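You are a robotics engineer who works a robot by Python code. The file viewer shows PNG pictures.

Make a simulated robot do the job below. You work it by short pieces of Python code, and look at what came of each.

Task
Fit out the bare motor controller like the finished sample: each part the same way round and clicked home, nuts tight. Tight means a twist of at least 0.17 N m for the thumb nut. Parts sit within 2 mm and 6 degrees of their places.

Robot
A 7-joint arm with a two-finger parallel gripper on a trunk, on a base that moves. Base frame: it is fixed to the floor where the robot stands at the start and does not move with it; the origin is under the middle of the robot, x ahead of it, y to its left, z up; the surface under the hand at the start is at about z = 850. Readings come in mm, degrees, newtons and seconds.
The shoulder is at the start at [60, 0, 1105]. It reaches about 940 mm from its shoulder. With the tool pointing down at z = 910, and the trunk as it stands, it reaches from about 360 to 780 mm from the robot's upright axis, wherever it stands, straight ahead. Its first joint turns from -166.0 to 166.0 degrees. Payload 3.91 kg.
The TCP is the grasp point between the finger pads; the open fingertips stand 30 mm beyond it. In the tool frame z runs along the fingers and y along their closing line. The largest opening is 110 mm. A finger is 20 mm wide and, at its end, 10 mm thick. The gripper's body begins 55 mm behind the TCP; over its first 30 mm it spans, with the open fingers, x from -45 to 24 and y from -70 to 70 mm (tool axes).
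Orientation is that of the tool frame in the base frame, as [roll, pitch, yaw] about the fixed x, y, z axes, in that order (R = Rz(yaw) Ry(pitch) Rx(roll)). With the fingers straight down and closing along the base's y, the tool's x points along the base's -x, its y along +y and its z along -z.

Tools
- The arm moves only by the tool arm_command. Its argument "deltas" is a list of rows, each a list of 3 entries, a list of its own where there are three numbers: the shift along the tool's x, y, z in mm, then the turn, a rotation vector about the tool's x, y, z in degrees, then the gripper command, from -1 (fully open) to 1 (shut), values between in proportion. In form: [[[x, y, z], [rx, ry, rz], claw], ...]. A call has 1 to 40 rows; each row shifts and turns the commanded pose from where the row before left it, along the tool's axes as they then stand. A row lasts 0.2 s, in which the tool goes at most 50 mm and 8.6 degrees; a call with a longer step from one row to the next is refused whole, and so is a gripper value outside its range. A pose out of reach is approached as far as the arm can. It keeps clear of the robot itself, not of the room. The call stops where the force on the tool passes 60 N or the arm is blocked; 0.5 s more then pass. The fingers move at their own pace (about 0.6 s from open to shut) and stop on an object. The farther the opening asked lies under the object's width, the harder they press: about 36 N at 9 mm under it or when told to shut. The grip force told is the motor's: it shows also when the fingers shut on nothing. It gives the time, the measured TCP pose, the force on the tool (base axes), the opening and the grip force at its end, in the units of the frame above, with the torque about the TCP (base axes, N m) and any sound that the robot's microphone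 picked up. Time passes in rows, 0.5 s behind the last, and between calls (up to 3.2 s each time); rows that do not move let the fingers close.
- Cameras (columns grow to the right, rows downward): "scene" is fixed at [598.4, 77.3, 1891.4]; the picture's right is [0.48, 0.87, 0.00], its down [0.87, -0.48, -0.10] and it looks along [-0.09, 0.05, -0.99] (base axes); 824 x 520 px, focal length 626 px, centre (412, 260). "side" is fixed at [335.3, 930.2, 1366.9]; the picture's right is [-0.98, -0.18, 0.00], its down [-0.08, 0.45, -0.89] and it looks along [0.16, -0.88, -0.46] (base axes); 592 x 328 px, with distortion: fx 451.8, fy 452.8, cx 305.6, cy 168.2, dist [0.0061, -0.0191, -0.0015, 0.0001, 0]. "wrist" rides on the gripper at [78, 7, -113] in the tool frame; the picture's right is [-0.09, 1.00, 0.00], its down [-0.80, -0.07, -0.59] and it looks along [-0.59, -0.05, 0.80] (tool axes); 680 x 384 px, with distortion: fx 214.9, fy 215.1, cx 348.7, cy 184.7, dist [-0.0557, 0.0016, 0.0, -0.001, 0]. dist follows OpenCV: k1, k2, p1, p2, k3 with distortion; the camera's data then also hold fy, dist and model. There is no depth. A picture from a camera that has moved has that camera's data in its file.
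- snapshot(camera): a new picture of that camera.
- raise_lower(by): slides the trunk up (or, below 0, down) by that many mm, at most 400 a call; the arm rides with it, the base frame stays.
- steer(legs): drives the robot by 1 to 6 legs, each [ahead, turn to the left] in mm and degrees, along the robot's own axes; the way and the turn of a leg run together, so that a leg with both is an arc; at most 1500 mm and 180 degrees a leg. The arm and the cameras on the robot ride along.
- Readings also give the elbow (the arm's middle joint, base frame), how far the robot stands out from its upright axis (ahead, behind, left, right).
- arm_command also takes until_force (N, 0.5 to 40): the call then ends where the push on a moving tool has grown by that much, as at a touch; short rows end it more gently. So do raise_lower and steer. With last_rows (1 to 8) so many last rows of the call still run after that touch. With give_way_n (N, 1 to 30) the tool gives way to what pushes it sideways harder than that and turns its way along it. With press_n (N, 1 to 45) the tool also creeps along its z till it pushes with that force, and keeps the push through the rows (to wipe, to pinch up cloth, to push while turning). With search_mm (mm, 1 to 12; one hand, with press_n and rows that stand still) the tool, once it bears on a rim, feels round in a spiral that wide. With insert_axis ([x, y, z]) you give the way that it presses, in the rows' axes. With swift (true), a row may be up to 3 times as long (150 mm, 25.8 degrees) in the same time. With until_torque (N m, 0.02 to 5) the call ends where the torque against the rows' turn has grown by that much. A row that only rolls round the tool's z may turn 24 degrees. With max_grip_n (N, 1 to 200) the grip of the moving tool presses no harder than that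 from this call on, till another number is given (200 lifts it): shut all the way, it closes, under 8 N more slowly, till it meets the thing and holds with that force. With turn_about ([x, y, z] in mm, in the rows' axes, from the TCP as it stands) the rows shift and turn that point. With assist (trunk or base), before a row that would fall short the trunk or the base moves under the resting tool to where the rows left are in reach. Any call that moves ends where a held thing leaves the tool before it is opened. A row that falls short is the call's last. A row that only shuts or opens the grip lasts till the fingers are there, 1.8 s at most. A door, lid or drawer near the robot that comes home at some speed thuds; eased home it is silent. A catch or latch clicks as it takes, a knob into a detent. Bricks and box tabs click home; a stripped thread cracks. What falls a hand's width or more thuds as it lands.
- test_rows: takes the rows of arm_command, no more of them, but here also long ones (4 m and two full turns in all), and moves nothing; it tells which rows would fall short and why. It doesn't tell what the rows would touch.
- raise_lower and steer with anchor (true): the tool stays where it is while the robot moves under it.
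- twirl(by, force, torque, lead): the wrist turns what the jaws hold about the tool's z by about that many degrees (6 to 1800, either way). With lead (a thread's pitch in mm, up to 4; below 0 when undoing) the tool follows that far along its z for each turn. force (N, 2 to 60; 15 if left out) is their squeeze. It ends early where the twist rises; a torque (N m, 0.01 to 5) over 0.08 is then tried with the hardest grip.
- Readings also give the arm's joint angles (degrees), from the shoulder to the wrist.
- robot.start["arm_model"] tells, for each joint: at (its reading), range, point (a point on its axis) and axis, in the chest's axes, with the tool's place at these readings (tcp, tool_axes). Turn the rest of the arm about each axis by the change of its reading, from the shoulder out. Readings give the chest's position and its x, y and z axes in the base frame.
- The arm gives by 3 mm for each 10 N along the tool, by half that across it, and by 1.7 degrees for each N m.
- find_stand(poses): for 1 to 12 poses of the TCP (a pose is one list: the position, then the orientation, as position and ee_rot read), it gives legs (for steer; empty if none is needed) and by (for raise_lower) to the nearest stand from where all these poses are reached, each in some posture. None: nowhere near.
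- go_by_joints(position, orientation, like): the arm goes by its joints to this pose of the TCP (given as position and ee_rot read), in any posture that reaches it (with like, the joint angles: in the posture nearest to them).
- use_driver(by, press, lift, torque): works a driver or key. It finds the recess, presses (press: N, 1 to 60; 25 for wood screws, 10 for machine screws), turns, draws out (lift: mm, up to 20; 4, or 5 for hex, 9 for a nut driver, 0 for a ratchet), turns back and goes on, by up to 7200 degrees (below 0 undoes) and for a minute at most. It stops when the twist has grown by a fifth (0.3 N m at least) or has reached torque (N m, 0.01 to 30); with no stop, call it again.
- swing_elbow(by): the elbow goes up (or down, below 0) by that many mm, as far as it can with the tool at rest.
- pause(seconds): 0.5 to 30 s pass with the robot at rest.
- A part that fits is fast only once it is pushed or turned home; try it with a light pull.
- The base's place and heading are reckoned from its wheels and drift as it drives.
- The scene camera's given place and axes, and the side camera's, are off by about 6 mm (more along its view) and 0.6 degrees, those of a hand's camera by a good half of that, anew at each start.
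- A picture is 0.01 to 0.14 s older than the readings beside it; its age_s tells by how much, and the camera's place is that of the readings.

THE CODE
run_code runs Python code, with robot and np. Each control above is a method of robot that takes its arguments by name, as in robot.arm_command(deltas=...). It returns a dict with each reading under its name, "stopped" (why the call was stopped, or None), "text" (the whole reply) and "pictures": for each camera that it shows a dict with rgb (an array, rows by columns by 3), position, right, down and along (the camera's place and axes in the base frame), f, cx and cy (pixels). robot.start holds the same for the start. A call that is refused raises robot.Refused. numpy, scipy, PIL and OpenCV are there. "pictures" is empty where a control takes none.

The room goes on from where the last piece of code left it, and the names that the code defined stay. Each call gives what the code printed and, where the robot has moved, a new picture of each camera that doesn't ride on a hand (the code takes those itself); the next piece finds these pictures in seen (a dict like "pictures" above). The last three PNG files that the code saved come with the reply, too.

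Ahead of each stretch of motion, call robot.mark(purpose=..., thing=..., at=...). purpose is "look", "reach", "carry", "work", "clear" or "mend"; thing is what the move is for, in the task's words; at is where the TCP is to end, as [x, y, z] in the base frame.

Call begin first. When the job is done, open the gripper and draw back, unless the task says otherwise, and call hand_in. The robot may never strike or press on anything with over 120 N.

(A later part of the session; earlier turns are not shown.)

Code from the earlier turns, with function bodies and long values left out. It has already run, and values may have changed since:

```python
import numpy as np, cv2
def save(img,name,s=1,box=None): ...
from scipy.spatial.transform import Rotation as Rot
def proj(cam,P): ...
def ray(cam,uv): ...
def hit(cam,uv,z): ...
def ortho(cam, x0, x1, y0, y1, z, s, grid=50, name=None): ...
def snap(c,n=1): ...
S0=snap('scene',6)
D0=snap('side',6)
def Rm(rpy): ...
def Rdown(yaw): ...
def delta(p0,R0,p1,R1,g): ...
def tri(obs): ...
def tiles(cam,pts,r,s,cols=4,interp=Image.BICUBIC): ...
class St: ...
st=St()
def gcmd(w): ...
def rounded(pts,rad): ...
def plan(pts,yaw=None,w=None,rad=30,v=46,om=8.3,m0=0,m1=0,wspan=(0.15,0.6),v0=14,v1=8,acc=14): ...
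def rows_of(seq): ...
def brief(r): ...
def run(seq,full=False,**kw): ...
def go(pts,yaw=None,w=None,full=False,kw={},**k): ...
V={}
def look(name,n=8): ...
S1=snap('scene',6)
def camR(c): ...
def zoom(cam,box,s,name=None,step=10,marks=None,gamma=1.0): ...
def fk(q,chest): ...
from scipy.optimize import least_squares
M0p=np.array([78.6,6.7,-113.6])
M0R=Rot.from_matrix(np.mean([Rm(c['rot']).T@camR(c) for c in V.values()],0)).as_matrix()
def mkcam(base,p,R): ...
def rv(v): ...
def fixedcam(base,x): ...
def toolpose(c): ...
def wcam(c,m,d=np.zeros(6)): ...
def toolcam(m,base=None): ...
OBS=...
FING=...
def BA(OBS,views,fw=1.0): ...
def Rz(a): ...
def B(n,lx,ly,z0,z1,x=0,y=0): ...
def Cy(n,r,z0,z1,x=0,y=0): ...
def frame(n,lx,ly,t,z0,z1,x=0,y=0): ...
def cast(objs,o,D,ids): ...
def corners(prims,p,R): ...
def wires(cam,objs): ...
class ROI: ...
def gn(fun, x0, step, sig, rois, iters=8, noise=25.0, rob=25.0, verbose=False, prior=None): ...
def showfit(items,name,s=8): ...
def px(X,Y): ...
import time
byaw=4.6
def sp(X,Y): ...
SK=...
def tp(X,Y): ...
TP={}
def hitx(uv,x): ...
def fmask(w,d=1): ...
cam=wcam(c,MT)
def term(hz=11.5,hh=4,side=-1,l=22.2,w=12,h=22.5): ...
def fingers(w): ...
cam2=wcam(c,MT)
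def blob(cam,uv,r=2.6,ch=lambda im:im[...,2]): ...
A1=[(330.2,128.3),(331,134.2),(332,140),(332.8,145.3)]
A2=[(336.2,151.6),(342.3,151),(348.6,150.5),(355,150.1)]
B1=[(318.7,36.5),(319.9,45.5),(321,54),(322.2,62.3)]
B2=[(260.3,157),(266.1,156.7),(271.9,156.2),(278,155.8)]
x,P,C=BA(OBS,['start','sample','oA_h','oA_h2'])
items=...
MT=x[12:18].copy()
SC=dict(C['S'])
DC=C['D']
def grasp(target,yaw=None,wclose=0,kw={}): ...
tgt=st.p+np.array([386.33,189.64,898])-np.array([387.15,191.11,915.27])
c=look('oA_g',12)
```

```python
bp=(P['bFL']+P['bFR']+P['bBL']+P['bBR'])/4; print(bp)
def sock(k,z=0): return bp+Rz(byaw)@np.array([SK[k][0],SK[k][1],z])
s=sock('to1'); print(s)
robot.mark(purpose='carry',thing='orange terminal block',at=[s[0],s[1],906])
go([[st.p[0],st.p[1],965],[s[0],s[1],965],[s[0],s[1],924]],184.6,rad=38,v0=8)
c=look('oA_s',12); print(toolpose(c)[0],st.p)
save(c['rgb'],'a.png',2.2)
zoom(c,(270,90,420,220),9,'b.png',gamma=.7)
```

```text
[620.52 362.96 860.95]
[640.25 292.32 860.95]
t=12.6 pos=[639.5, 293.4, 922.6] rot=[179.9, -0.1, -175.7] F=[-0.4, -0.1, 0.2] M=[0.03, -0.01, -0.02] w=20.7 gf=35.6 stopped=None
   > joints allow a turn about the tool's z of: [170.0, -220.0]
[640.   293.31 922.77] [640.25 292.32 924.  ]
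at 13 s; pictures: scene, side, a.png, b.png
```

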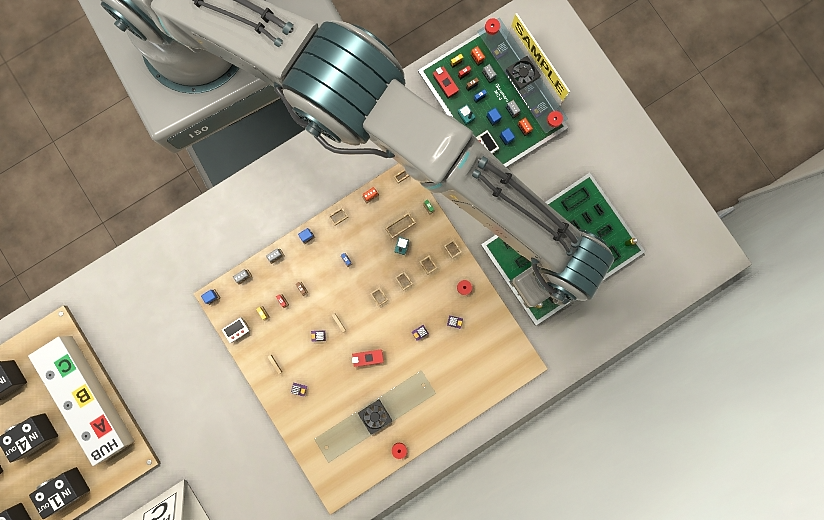

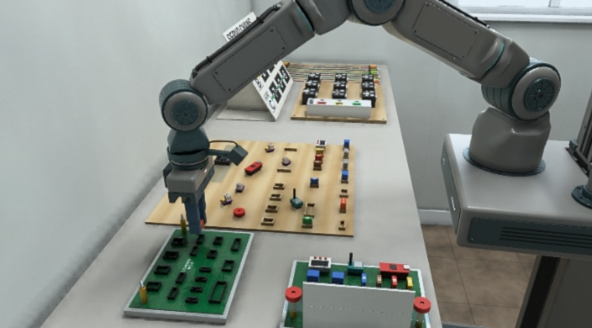

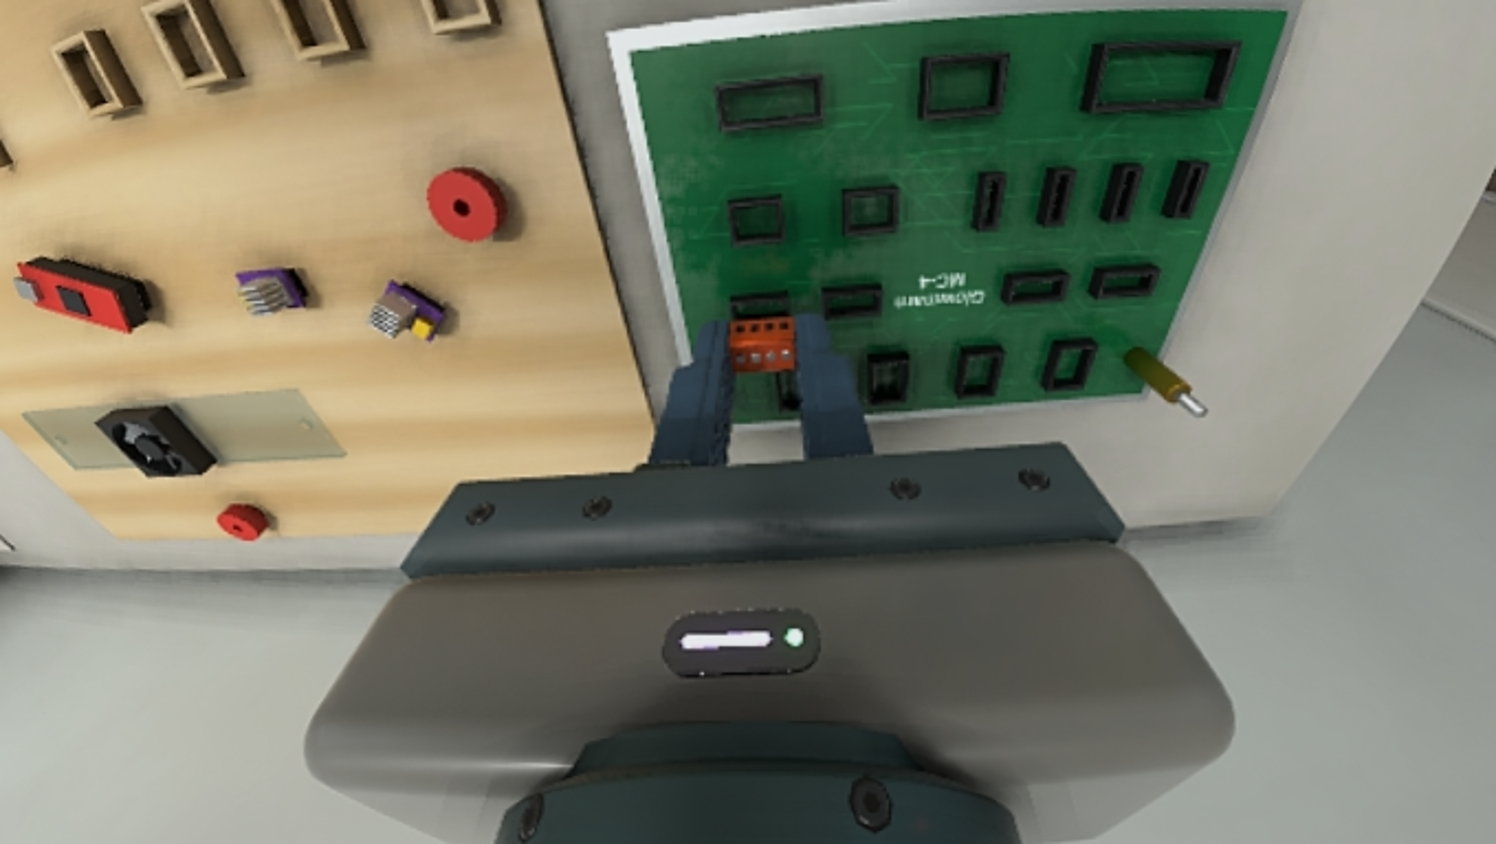

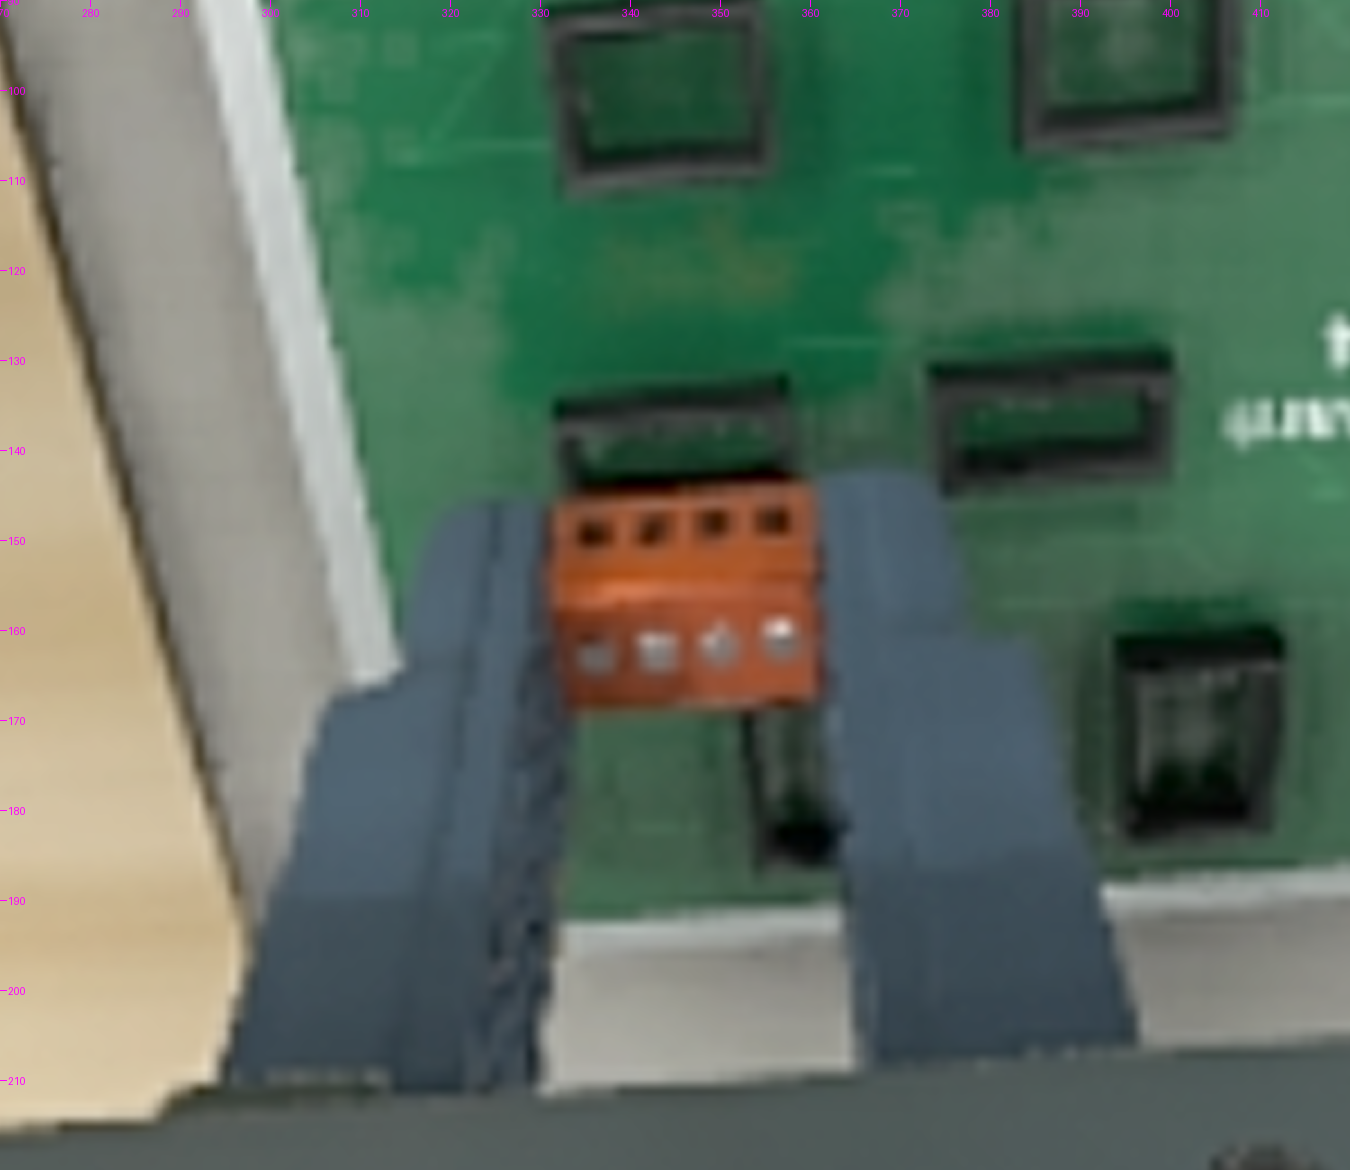

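```python
SH=7.0; ST=2.0
def sprims(k): x,y,lx,ly=SK[k]; return frame('s',lx,ly,ST,0,SH,x,y)
def movecam(cam,d,piv):
    R=rv(d[3:]); return mkcam(cam,piv+R@(cam['position']-piv)+d[:3],R@camR(cam))
def hullmask(cam,objs,d=2):
    m=np.zeros(cam['rgb'].shape[:2],np.uint8)
    for prims,p,R in objs:
        for pr in prims:
            Q=corners([pr],p,R); q=(Q-cam['position'])@camR(cam)
            if q[:,2].min()<10 or np.abs(q[:,:2]/q[:,2:]).max()>2.2: continue
            cv2.fillConvexPoly(m,cv2.convexHull(np.round(proj(cam,Q)).astype(np.int32)),1)
    return cv2.dilate(m,np.ones((2*d+1,2*d+1),np.uint8))==0
def fitboard(cam,keys,mask,sig=(3,3,3,.5,.5,.5),iters=8,passes=2):
    piv=hit(cam,np.array([346.,150]),bp[2]+5)
    for ps in range(passes):
        rr=[(ROI(cam,corners(sprims(k),bp,Rz(byaw)),pad=3,mask=mask),k) for k in keys]; rr=[(a,k) for a,k in rr if a.ok and a.m.sum()>120]
        f=lambda x:[a.res(movecam(cam,x,piv),[(sprims(k),bp,Rz(byaw))]) for a,k in rr]
        x,sd,e=gn(f,np.zeros(6),[.3,.3,.4,.2,.2,.2],sig,[a for a,k in rr],noise=12,iters=iters,rob=12)
        cam=movecam(cam,x,piv)
    return cam,rr,e
def tool_of(cam):
    R=camR(cam)@(rv(MT[3:])@M0R).T; return cam['position']-R@(M0p+MT[:3]),R
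def eul(R): return Rot.from_matrix(R).as_euler('xyz',degrees=True)
cam0=wcam(c,MT); held=hullmask(toolcam(MT),[([B('h',14,24,18,48)],np.zeros(3),np.eye(3))],1)
mask=fmask(20.7,2)&held
t=time.time(); cb,rr,e=fitboard(cam0,list(SK),mask); print(e,time.time()-t,len(rr))
p,R=tool_of(cb); print('tool from board',p,eul(R),'readings',toolpose(c)[0],eul(toolpose(c)[1]))
for a,k in rr:
    mk=lambda x:[(frame('s',x[2],x[3],x[5],0,x[4],x[0],x[1]),bp,Rz(byaw))]
    x,sd,e=gn(lambda x:[a.res(cb,mk(x))],[*SK[k],SH,ST],[.3,.3,.4,.4,.5,.3],[3,3,3,3,.3,.5],[a],noise=12,rob=12); print(k,x-np.r_[SK[k][:2],0,0,0,0],round(e,1))
showfit([(a,cb,[(sprims(k),bp,Rz(byaw))]) for a,k in rr],'a.png',6)
```

```text
7.374218381711929 7.334299087524414 17
tool from board [639.99 294.14 924.89] [-179.71   -0.05 -175.67] readings [640.   293.31 922.77] [ 179.88   -0.03 -175.65]
disp [ 0.39 -0.   13.2  32.12  7.29  4.  ] 8.1
radio [ 0.25  0.36 16.98 25.19  6.42  2.55] 7.2
mcu [ 0.27  0.58 19.48 45.24  6.27  3.07] 7.4
rel1 [ 0.07 -0.3  14.97 18.78  6.78  2.46] 7.8
rel2 [-0.11  0.03 14.69 18.5   7.15  2.18] 6.8
f15 [ 0.08  0.22 19.05  7.31  6.84  2.09] 5.1
f75 [ 0.06  0.29 19.01  7.25  6.59  1.95] 4.5
f10 [ 0.08  0.23 19.03  7.23  6.6   1.95] 4.6
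f20 [ 0.03  0.19 19.    7.29  6.7   2.03] 5.1
to1 [-0.66 -0.41  8.82 23.04  6.88  1.97] 3.3
tg1 [ 0.07 -0.2  10.85 22.58  7.34  2.83] 6.3
tg2 [-0.03  0.05 10.78 22.66  7.17  2.41] 6.6
to2 [ 0.13  0.09 10.97 22.67  7.06  2.62] 6.5
d1 [ 0.9  -1.68 19.85 14.18  7.41  2.21] 5.7
d2 [-0.31 -0.5  22.08 16.79  7.41  2.17] 7.7
d3 [ 0.2  -0.07 22.67 16.64  7.29  2.22] 6.4
d4 [ 0.19  0.13 22.81 16.64  6.85  2.12] 5.7
at 13 s; pictures: a.png
```

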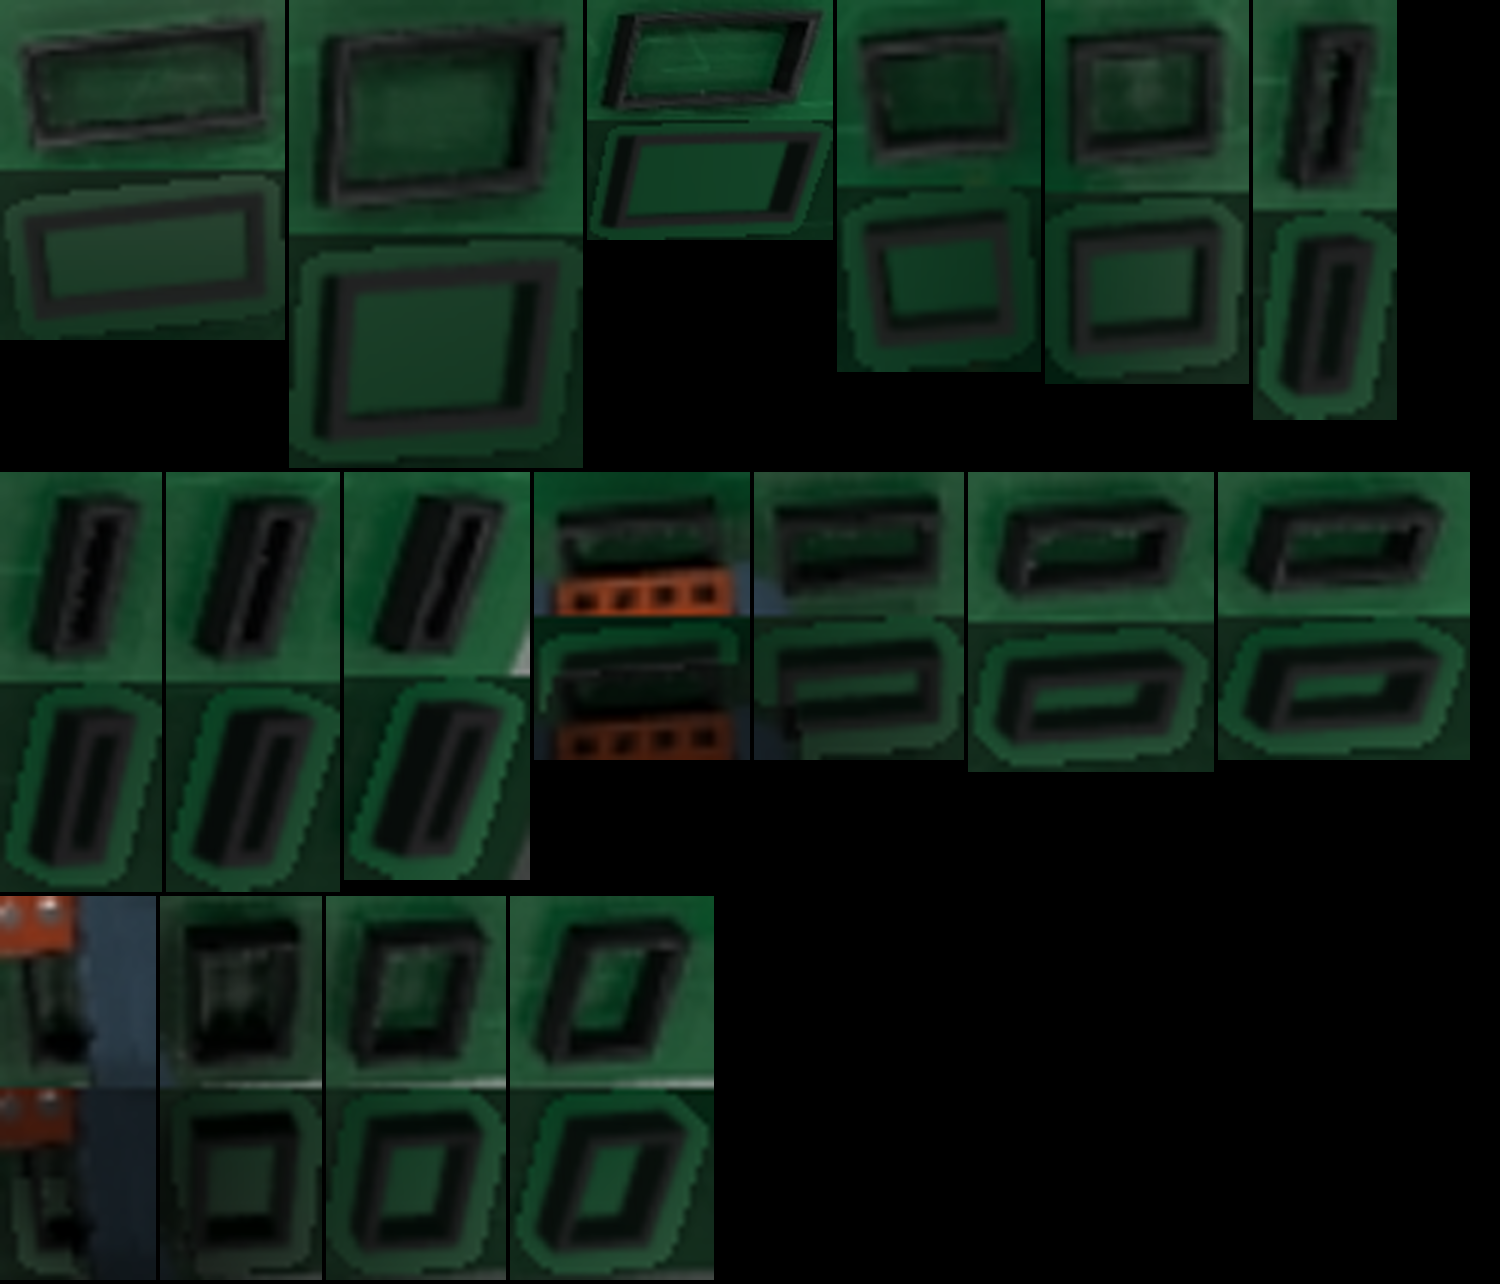

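```python
dims={'disp':(12.8,32.8),'radio':(16.8,24.8),'mcu':(18.8,44.8),'rel':(14.8,18.8),'f':(18.8,7.2),'t':(10.8,22.8),'d':(22.8,16.8)}
for k in SK:
    d=dims[k] if k in dims else dims['rel'] if k.startswith('rel') else dims[k[0]]
    SK[k]=(*SK[k][:2],*d)
SH=6.9; ST=2.2
DONE={}
def bobj(k,dx=0,dy=0):
    o=bp+Rz(byaw)@np.array([dx,dy,0]); L=[(sprims(k),o,Rz(byaw))]
    if k in DONE: L.append((DONE[k],o+Rz(byaw)@np.array([SK[k][0],SK[k][1],0]),Rz(byaw)))
    return L
def centres(cam,keys,mask,minfrac=0.85):
    out={}
    for k in keys:
        pts=np.vstack([corners(*o) for o in bobj(k)]); q=(pts-cam['position'])@camR(cam)
        if q[:,2].min()<20 or np.abs(q[:,:2]/q[:,2:]).max()>1.8: continue
        uv=proj(cam,pts)
        if uv[:,1].min()<1 or uv[:,0].min()<1 or uv[:,0].max()>cam['rgb'].shape[1]-2: continue
        m2=mask&hullmask(cam,[o for j in DONE if j!=k for o in bobj(j)]+EXTRA(),1)
        full=ROI(cam,pts,pad=3,ss=1); a=ROI(cam,pts,pad=3,mask=m2)
        if not a.ok or a.m.sum()<minfrac*full.m.sum(): continue
        x,sd,e=gn(lambda x:[a.res(cam,bobj(k,*x))],[0,0],[.35,.35],[4,4],[a],noise=12,rob=14,iters=8)
        h=5 if k not in DONE else 14
        out[k]=(proj(cam,sock(k,h)+Rz(byaw)@np.r_[x,0]),sock(k,h),x,e)
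    return out
def EXTRA(): return [([Cy('p',4.2,0,33,52,y),Cy('q',2,33,43,52,y)],bp,Rz(byaw)) for y in(-92,92)]
def pnp(cam0,obs,sig=(3,3,3,.3,.3,.5)):
    piv=tool_of(cam0)[0]; U=np.array([o[0] for o in obs.values()]); Q=np.array([o[1] for o in obs.values()])
    w=np.array([0.6 if k in DONE else 1. for k in obs])[:,None]
    s=least_squares(lambda x:np.r_[((proj(movecam(cam0,x,piv),Q)-U)*w).ravel()/0.2,x/np.array(sig)],np.zeros(6),loss='soft_l1')
    cam=movecam(cam0,s.x,piv); return cam,proj(cam,Q)-U
def fitboard(c,mask,sig=(3,3,3,.3,.3,.5),minfrac=0.85,verbose=True,cam0=None):
    cam0=cam0 or wcam(c,MT); cam=cam0
    for ps in range(2):
        obs=centres(cam,list(SK),mask,minfrac); cam,res=pnp(cam0,obs,sig)
    p,R=tool_of(cam); c['cb']=cam; c['obs']=obs
    if verbose:
        print('board: n',len(obs),'rms px %.2f'%np.sqrt((res**2).mean()),'max %.2f'%np.abs(res).max(),'tool',p,eul(R),'| readings',toolpose(c)[0],eul(toolpose(c)[1]),'| cmd',c['cmd'])
    return cam,obs,res
t=time.time(); cb,obs,res=fitboard(c,mask,sig=(5,5,5,2,2,2)); print(time.time()-t)
for k,r_ in zip(obs,res): print(k,r_,obs[k][2],round(obs[k][3],1))
# the block in the fingers
tcam=toolcam(MT,c); RT=Rm([180,0,180])
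def inhand(c,prims,x0,w,sig=(3,1,3,3,2,2),pad=1,mask=None,iters=12,blur=.6):
    tcam=toolcam(MT,c); R0=RT@Rz(x0[3])
    mk=lambda x:[(prims,np.array(x[:3]),RT@Rz(x[3])@rv([x[4],x[5],0])),(fingers(w),np.zeros(3),np.eye(3))]
    a=ROI(tcam,corners(*mk(x0)[0]),pad=pad,mask=mask,blur=blur)
    x,sd,e=gn(lambda x:[a.res(tcam,mk(x))],x0,[.3,.3,.4,1,1,1],sig,[a],noise=12,rob=15,iters=iters); return x,e,(a,tcam,mk(x))
def term(hz=11.9,hh=3.6):
    ys=(-7.5,-2.5,2.5,7.5)
    return [B('body',12,22,8,22)]+[Cy('scr',1.6,22,22.2,0,y) for y in ys]+[B('hole',.1,3.,hz-hh/2,hz+hh/2,-6,y) for y in ys]
its=[]
for v in('oA_g','oA_s'):
    for sg in((3,1,.01,3,.01,.01),(3,1,3,3,.01,.01)):
        x,e,it=inhand(V[v],term(),[0,0,899.2-855.6,0,0,0],21.6,sig=sg); print(v,x,e)
    its.append(it)
showfit(its,'a.png')
```

```text
board: n 15 rms px 0.21 max 0.71 tool [640.05 294.13 924.49] [-179.79   -0.03 -175.63] | readings [640.   293.31 922.77] [ 179.88   -0.03 -175.65] | cmd (array([640.25, 292.32, 924.  ]), 184.6)
3.509727716445923
disp [-0.12 -0.71] [0.42 0.07] 9.4
radio [-0.12 -0.11] [0.06 0.08] 7.3
mcu [ 0.08 -0.1 ] [ 0.06 -0.07] 7.9
rel1 [0.25 0.05] [-0.09 -0.16] 7.8
rel2 [-0.02  0.13] [-0.13  0.02] 6.9
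f15 [-0.23 -0.  ] [-0.01  0.17] 5.3
f75 [-0.09  0.12] [-0.11  0.03] 4.9
f10 [0.01 0.06] [-0.07 -0.05] 5.2
f20 [0.04 0.16] [-0.14 -0.11] 5.3
tg1 [ 0.39 -0.05] [-0.04 -0.33] 6.9
tg2 [-0.13  0.06] [-0.08  0.08] 6.8
to2 [-0.03  0.02] [-0.04 -0.  ] 6.9
d2 [0.5  0.25] [-0.41 -0.5 ] 8.4
d3 [ 0.09 -0.19] [ 0.16 -0.06] 6.9
d4 [-0.06 -0.07] [0.04 0.06] 6.0
oA_g [ 0.12 -0.62 43.6  -0.12  0.    0.  ] 9.069603838902886
oA_g [-0.23 -0.63 44.21 -0.09  0.    0.  ] 8.933089289817532
oA_s [ 0.04 -0.76 43.6  -0.09  0.    0.  ] 15.813519046199945
oA_s [-0.24 -0.76 44.19 -0.19  0.    0.  ] 15.584321836832345
at 13 s; pictures: a.png
```

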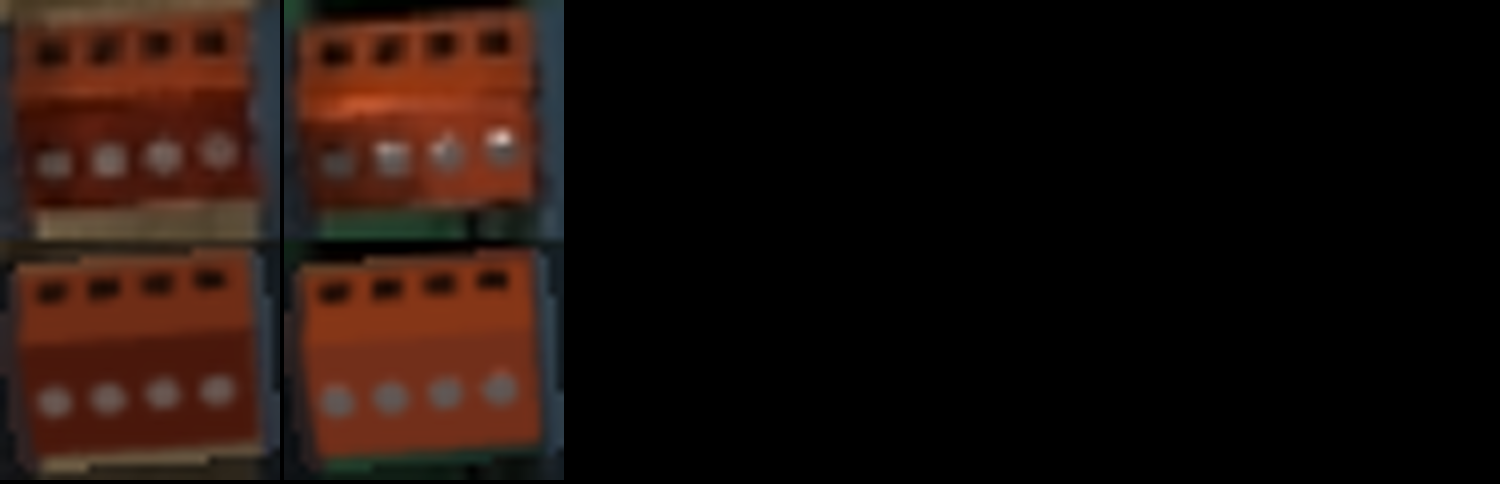

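```python
def footerr(cam,h,k):
    p,R=tool_of(cam); f=p+R@np.array(h[:3]); Rp=R@RT@Rz(h[3]); yaw=np.degrees(np.arctan2(Rp[1,0],Rp[0,0]))
    return sock(k)-f,(byaw-yaw+90)%180-90
H=np.array([0.05,-0.7,43.6,-0.1])
d,dy=footerr(cb,H,'to1'); print(d,dy)
# how the last small move was followed
for v in('oA_h2','oA_g'):
    cm=wcam(V[v],MT); mk=lambda x:[(term()+frame('n',12,24.5,2,-2,5),np.array([x[0],x[1],855.6]),Rz(3.8))]
    a=ROI(cm,corners(*mk([389.8,127.6])[0])); x,sd,e=gn(lambda x:[a.res(cm,mk(x))],[389.8,127.6],[.3,.3],[4,4],[a],noise=12); print(v,toolpose(V[v])[0][:2]-x+[389.8,127.6],V[v]['cmd'])
go([st.p+np.array([d[0],d[1],d[2]+SH+2.5])],st.yaw+dy,v=8,v0=5,v1=4)
c=look('oA_s2',12); cb,obs,res=fitboard(c,mask); print(footerr(cb,H,'to1'))
zoom(c,(290,110,400,190),11,'a.png',gamma=.7)
```

```text
[  0.21  -0.95 -19.95] 0.33183796076592387
oA_h2 [387.25 191.01] (array([386. , 190.3, 916. ]), 183.9)
oA_g [386.46 189.88] (array([385.18, 188.83, 898.73]), 183.8)
t=13.5 pos=[641.0, 291.1, 914.3] rot=[179.8, 0.0, -175.2] F=[0.2, 0.7, 0.2] M=[0.04, -0.01, -0.02] w=20.7 gf=36.1 stopped=None
   > joints allow a turn about the tool's z of: [170.0, -220.0]
board: n 15 rms px 0.19 max 0.68 tool [640.58 292.43 914.89] [-179.84   -0.03 -175.14] | readings [641.45 291.48 914.32] [ 179.82   -0.03 -175.2 ] | cmd (array([640.46, 291.36, 913.45]), 184.9318379607659)
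(array([ -0.33,   0.71, -10.35]), np.float64(-0.1637335854934463))
at 14 s; pictures: scene, side, a.png
```

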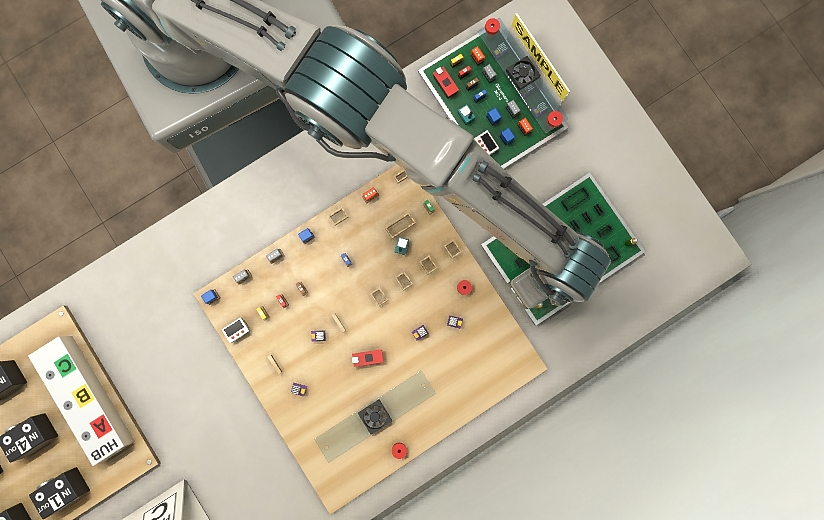

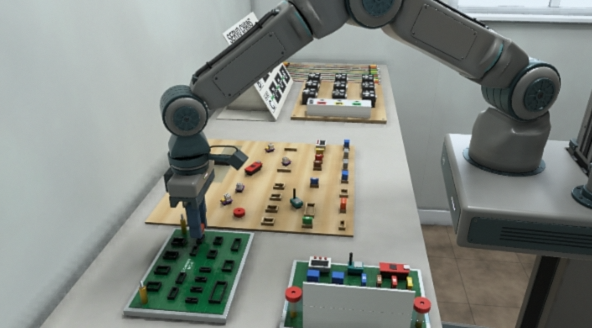

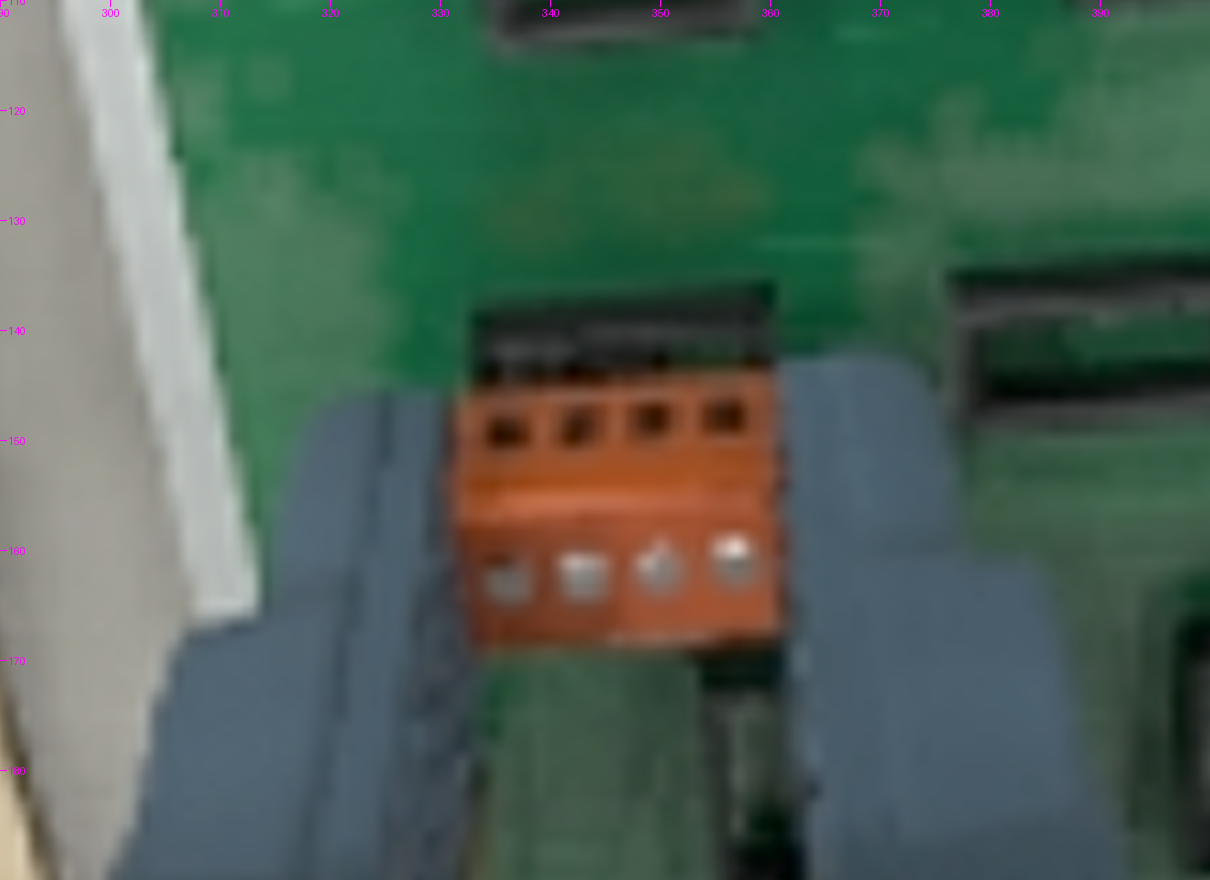

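```python
robot.mark(purpose='work',thing='orange terminal block',at=[640.3,292.3,904])
p_a=st.p+np.array([-0.22,0.5,-2.0]); 
seq=[(p_a,st.yaw-0.1,0)]+[(p_a+[0,0,-2.0*i],st.yaw-0.1,0) for i in range(1,7)]
r=run(seq,full=True,until_force=7)
c=look('oA_s3',12); cb,obs,res=fitboard(c,mask); print(footerr(cb,H,'to1'))
print(inhand(c,term(),[0,-.7,43.6,0,0,0],21.6,sig=(3,1,.01,3,.01,.01))[0])
zoom(c,(290,110,400,190),11,'a.png',gamma=.7)
```

```text
clock: 15.5
position: [640.4, 292.8, 906.0]
ee_rot: [-179.7, 0.0, -175.1]
force: [-0.1, -0.1, 0.3]
moment: [-0.09, 0.01, 0.03]
gripper_width: 20.7
finger_force: 36.4
joint angles: [-23.9, 57.5, 5.4, 67.1, -5.7, 55.7, 25.2]
elbow: [367.8, 141.1, 1278.5]
joints allow a turn about the tool's z of: [170.0, -220.0]
trunk travel left (down, up): [-550.0, 60.0]
robot x, y, heading: [-2.5, 1.6, -0.3]
stands out: [698.0, 250.0, 350.0, 258.0]
chest position: [0.5, 0.8, 1104.9]
chest axes: [[1.0, -0.0001, 0.0], [0.0001, 1.0, -0.0002], [0.0, 0.0002, 1.0]]
heard: snap
stopped in row 7: the force on the tool changed by as much as was asked; the commanded pose now lies on the row's line, as far along as the tool got
board: n 15 rms px 0.23 max 0.88 tool [640.28 292.86 906.03] [-179.48   -0.   -175.11] | readings [640.77 292.49 905.47] [-179.79    0.01 -175.13] | cmd (array([640.24, 291.86, 899.45]), 184.8318379607659)
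(array([-0.08,  0.55, -1.49]), np.float64(-0.1877612985805115))
[ 0.13 -0.78 43.6  -0.23 -0.   -0.  ]
at 16 s; pictures: scene, side, a.png
```

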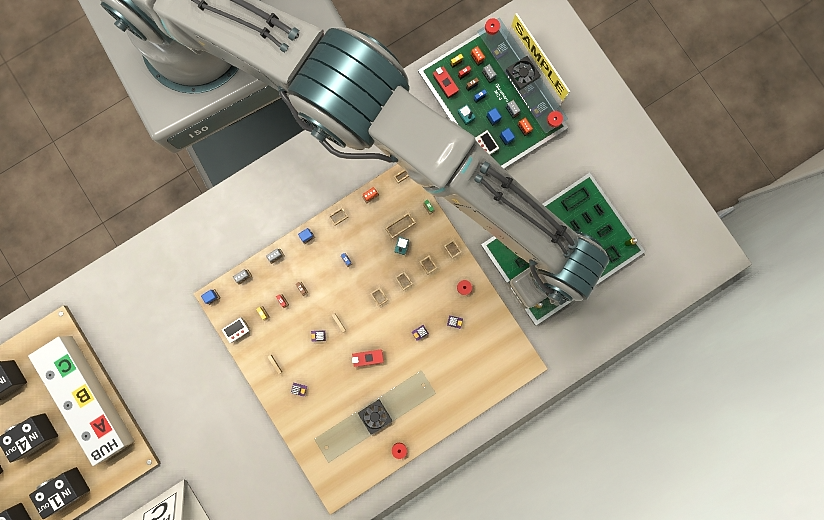

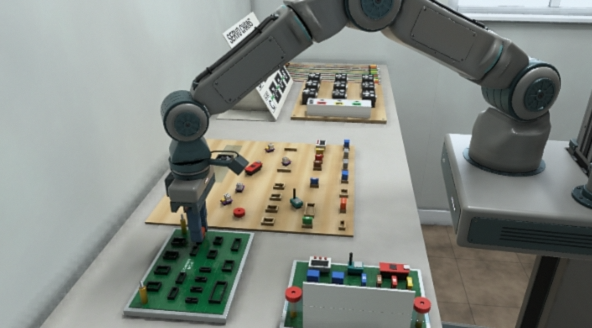

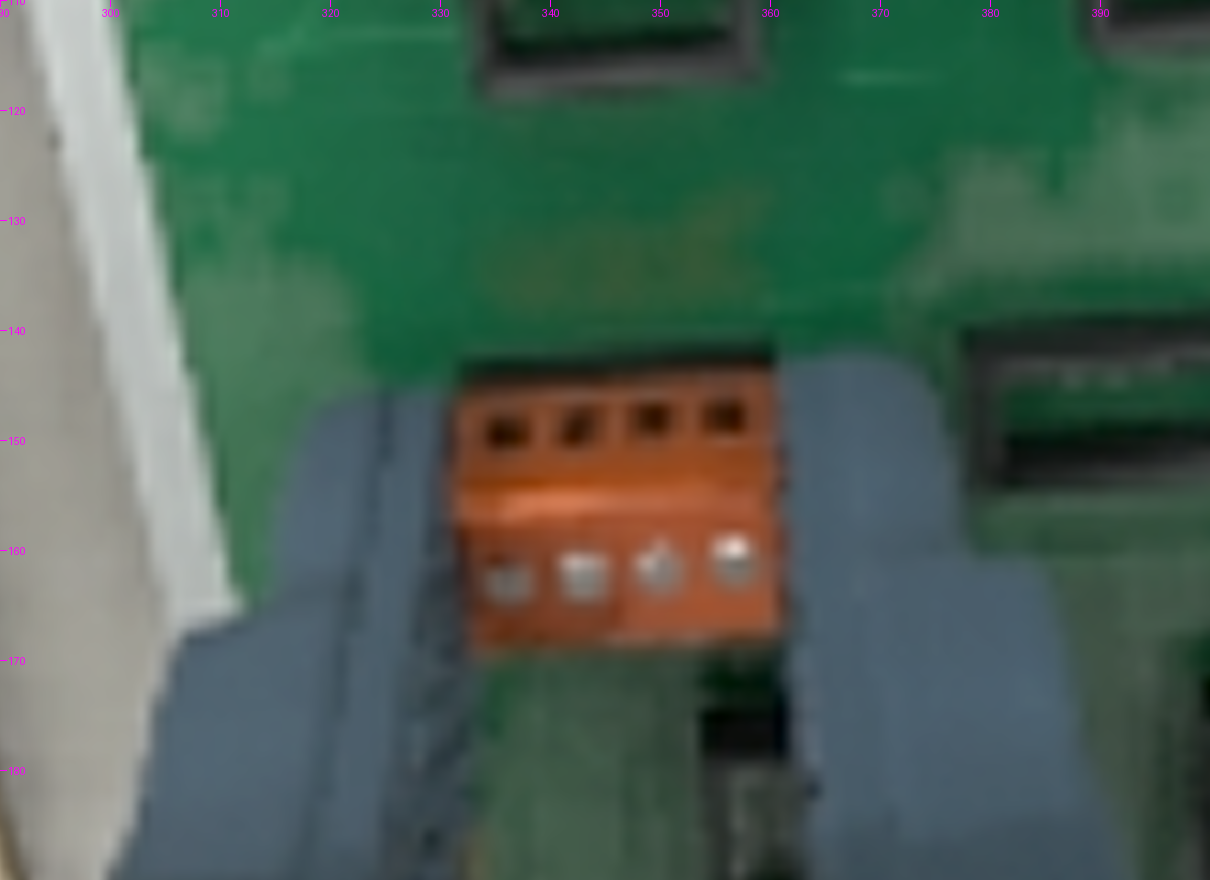

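```python
st.p[2]=r['position'][2]-0.4
def pull(d=1.6):
    p=st.p+[0,0,d]; return run([(p,st.yaw,st.w)]*3)
robot.mark(purpose='work',thing='orange terminal block',at=list(st.p+[0,0,1]))
r=pull(); print(r.keys())
```

```text
t=16.2 pos=[640.4, 292.8, 906.0] rot=[-179.7, 0.0, -175.1] F=[1.4, -1.8, -1.6] M=[-0.14, -0.02, -0.02] w=20.7 gf=35.9 stopped=None
   > mean force: [0.01, -0.11, -1.69]
   > joints allow a turn about the tool's z of: [170.0, -220.0]
dict_keys(['stopped', 'text', 'clock', 'position', 'ee_rot', 'force', 'mean force', 'moment', 'gripper_width', 'finger_force', 'joint angles', 'elbow', "joints allow a turn about the tool's z of", 'trunk travel left (down, up)', 'robot x, y, heading', 'stands out', 'chest position', 'chest axes', 'pictures'])
at 16 s; pictures: scene, side
```

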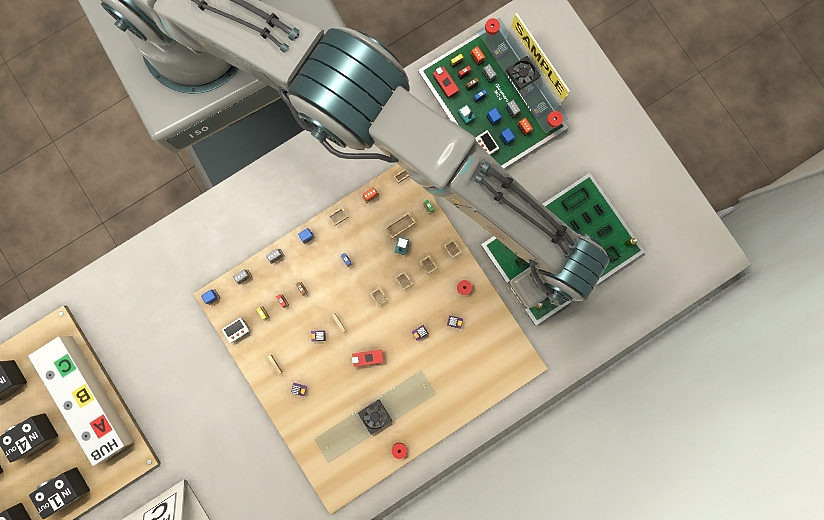

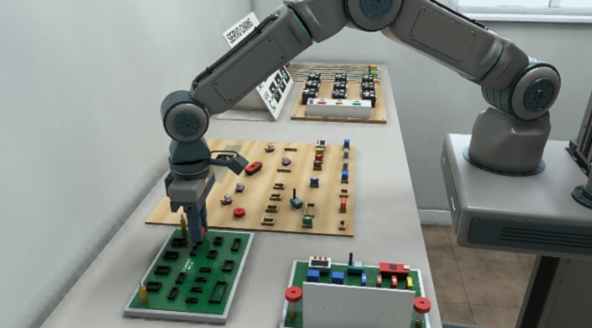

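```python
DONE['to1']=[(p[0],p[1],*p[2:4],(p[4][0]+.6,p[4][1]+.6)) for p in term()]
BOBS={}
def reg(name,obs): BOBS[name]={k:(o[0],Rz(byaw).T@(o[1]-bp)) for k,o in obs.items() if k not in('disp',)}
for v in('oA_s','oA_s2'): reg(v,V[v]['obs'])
_d=DONE; DONE={}
for nm,cm in(('S',SC),('sample',wcam(V['sample'],MT)),('D',DC)):
    o=centres(cm,[k for k in SK if nm!='sample' or k[0]!='d' or k=='disp'],np.ones(cm['rgb'].shape[:2],bool)); reg(nm,o); print(nm,len(o))
DONE=_d
BCOR={'bFL':(-74,104,0),'bFR':(-74,-104,0),'bBR':(74,-104,0),'bBL':(74,104,0)}
OBS['tF+']['oA_s']=(298.5,197.5) if False else OBS['tF+']['S']; OBS['tF+'].pop('oA_s')
def BA2(views):
    names=[n for n in OBS if n not in BCOR]; nv=len(views); nx=22+6*nv
    def cams(x):
        C={'S':fixedcam(S0,x[:6]),'D':fixedcam(D0,x[6:12])}
        for i,v in enumerate(views): C[v]=wcam(V[v],x[12:18],x[22+6*i:28+6*i])
        return C
    x0=np.zeros(nx); x0[12:18]=MT; x0[:6]=[1.8,.7,-6.6,.37,-.47,0]; x0[6:12]=[-6.7,3.3,3.5,.3,.08,-.2]; x0[18:22]=[*bp,byaw]; C=cams(x0)
    P0=np.concatenate([tri([(C[k],uv) for k,uv in OBS[n].items()])[0] for n in names])
    sig=np.r_[[6,6,10,.6,.6,.6],[6,10,6,.6,.6,.6],[3.5,3.5,3.5,.35,.35,.35],[1e5]*4,[.4,.4,.4,.07,.07,.07]*nv]
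    ti=[names.index(n) for n in('tN+','tN-','tF+','tF-')]
    BU={v:(np.array([a[0] for a in o.values()]),np.array([a[1] for a in o.values()])) for v,o in BOBS.items() if v in views or v in'SD'}
    def f(z):
        x=z[:nx];P=z[nx:].reshape(-1,3);C=cams(x); r=[x/sig]
        for n,p in zip(names,P):
            for k,uv in OBS[n].items(): r.append((proj(C[k],p)-uv)/(0.25 if n.startswith('scr') else .6))
        r.append((P[ti,2]-P[ti,2].mean())/.2)
        for v,(U,Q) in BU.items(): r.append((proj(C[v],Q@Rz(x[21]).T+x[18:21])-U).ravel()/(.3 if v in'SD' or v=='sample' else .25))
        tc=toolcam(x[12:18])
        for p,uv in FING: r.append((proj(tc,np.array(p)*[.9,1,1])-uv)/0.8)
        return np.concatenate(r)
    s=least_squares(f,np.r_[x0,P0],loss='soft_l1'); x=s.x[:nx]; P=dict(zip(names,s.x[nx:].reshape(-1,3))); C=cams(x)
    sd=np.sqrt(np.diag(np.linalg.inv(s.jac.T@s.jac)))
    print('scene',x[:6],'\nside',x[6:12],'\nmount',x[12:18],'+-',sd[12:18],'\nboard',x[18:22],'+-',sd[18:22])
    for i,v in enumerate(views): print(v,x[22+6*i:28+6*i],('%.2f'%np.sqrt(((proj(C[v],BU[v][1]@Rz(x[21]).T+x[18:21])-BU[v][0])**2).mean())) if v in BU else '')
    return x,P,C
x,P,C=BA2(['start','sample','oA_h','oA_h2','oA_s','oA_s2'])
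for n in P: print(n,P[n])
```

```text
S 17
sample 9
D 16
scene [ 2.26  1.52 -8.36  0.31 -0.4  -0.17] 
side [-3.84  4.65  3.33  0.21  0.19 -0.34] 
mount [ 1.34  1.58 -1.45  0.05 -0.11  0.13] +- [0.51 0.36 0.8  0.07 0.1  0.09] 
board [620.72 362.24 861.17   4.37] +- [0.49 0.41 0.92 0.1 ]
start [ 0.07  0.08  0.03  0.03 -0.03  0.01] 
sample [ 0.18 -0.08 -0.35 -0.03  0.04 -0.02] 0.10
oA_h [ 0.21  0.04 -0.11 -0.01 -0.    0.02] 
oA_h2 [-0.5  -0.16  0.29 -0.06  0.01 -0.01] 
oA_s [ 0.3  -0.02  0.65  0.01 -0.01 -0.02] 0.17
oA_s2 [-0.67  0.13 -0.3  -0.04 -0.01  0.02] 0.14
sF+ [452.11 319.53 860.6 ]
sF- [244.96 307.23 860.38]
post+ [665.05 456.81 903.43]
post- [678.78 273.38 903.51]
tN+ [361.74 213.43 852.36]
tF+ [779.33 240.83 852.33]
tN- [ 389.75 -204.26  852.25]
tF- [ 807.77 -174.7   852.31]
nutS+ [433.17 443.96 907.47]
btn [409.97 325.8  879.79]
f15 [333.67 365.97 882.62]
ant [357.95 331.24 900.64]
chip [287.71 327.4  879.44]
scrA0 [386.85 182.06 878.24]
scrA1 [386.37 186.95 878.54]
scrA2 [386.15 191.98 878.16]
scrA3 [385.77 196.97 878.42]
scrB0 [390.13 119.95 878.19]
scrB1 [389.74 124.9  878.54]
scrB2 [389.46 129.82 878.51]
scrB3 [389.05 134.84 878.8 ]
at 16 s; pictures: none, as the robot has not moved
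```

```python
MT=x[12:18].copy(); bp=x[18:21].copy(); byaw=float(x[21]); SC=dict(C['S']); SC['rgb']=S1['rgb']; DC=C['D']; CS=C['sample']; CW=C['start']; S0c=dict(SC); S0c['rgb']=S0['rgb']
ZT=852.5
def multifit(mk,x0,step,sig,cams,pad=3,iters=12,pts=None):
    pts=np.vstack([corners(*o) for o in mk(x0)]) if pts is None else pts; rr=[]
    for c_ in cams:
        q=(pts-c_['position'])@camR(c_)
        if q[:,2].min()<20 or np.abs(q[:,:2]/q[:,2:]).max()>2.2: continue
        a=ROI(c_,pts,pad=pad,mask=fmask(c_['gw'],2) if 'gw' in c_ else None)
        if a.ok: rr.append((a,c_))
    x,sd,e=gn(lambda x:[a.res(c_,mk(x)) for a,c_ in rr],x0,step,sig,[a for a,c_ in rr],noise=12,iters=iters)
    return x,e,[(a,c_,mk(x)) for a,c_ in rr]
its=[]
# sample: sizes and seated heights
for nm,q,lx,ly,h in(('rel',(375.8,368.6),15.3,18.6,23),('rel',(415.4,371),15.3,18.6,23),('fuse',(333.6,365.9),20.5,7,22),('fuse',(286,362.9),20.5,7,22),('term',(271.6,396.4),12,22,22.5)):
    mk=lambda x:[([B('b',x[3],x[4],x[6],x[5]),B('s',lx-1,ly,0,6.9)],np.array([x[0],x[1],860.5]),Rz(x[2]))]
    y,e,it=multifit(mk,[*q,93.4,lx,ly,h,8],[.3,.3,1,.4,.4,.5,.7],[3,3,2,2,2,3,2],[CS,S0c,CW]); print(nm,y,round(e,1))
for k,lx,ly in(('oB',12,22),('gA',12,22),('gB',12,22),('rA',15,18.5),('rB',15,18.5),('f15',20.5,7),('f75',20.5,7),('f10',20.5,7),('f20',20.5,7)):
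    nx_,ny_={12:(12.3,24.3),15:(16.3,20.3),20.5:(20.3,8.7)}[lx]
    mk=lambda x:[([B('b',lx,ly,x[4],x[3])]+frame('n',nx_,ny_,2.2,0,7.5),np.array([x[0],x[1],ZT]),Rz(x[2]))]
    y,e,it=multifit(mk,[TP[k][0]+.6,TP[k][1],3.9,25.5,11],[.4,.4,1.5,.5,.7],[3,3,1.5,3,2],[SC,DC,CW,C['oA_h2'],C['oA_h']][:5 if k=='oB' else 4]); print(k,y,round(e,1),len(it)); TP[k]=np.array([y[0],y[1],ZT+y[3],y[2]]); its+=it
showfit(its,'a.png',5)
```

```text
rel [375.58 368.5   93.28  14.63  18.51  23.6    8.13] 7.7
rel [415.43 370.81  93.05  14.64  18.78  23.7    8.57] 13.1
fuse [333.54 366.01  93.61  20.03   6.55  22.03   9.28] 21.5
fuse [285.94 362.97  93.98  19.85   6.48  22.91   4.11] 20.6
term [271.29 396.55  93.28  12.29  21.73  22.15  14.28] 16.2
oB [389.98 127.15   3.62  24.82   9.63] 22.7 5
gA [402.83 -58.39   3.72  24.65   8.75] 22.4 4
gB [ 406.73 -120.41    3.55   25.01    8.87] 25.0 4
rA [398.79   1.86   4.    24.58   8.26] 16.8 4
rB [ 410.71 -180.25    3.99   25.58   10.19] 21.8 4
f15 [465.24  40.63   4.73  23.04  10.57] 17.9 4
f75 [470.62 -46.47   8.04  23.09   9.91] 29.9 4
f10 [472.56 -82.42   4.88  23.88  10.76] 34.7 4
f20 [ 474.89 -118.83    4.58   24.13    8.42] 34.6 4
at 16 s; pictures: a.png
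```

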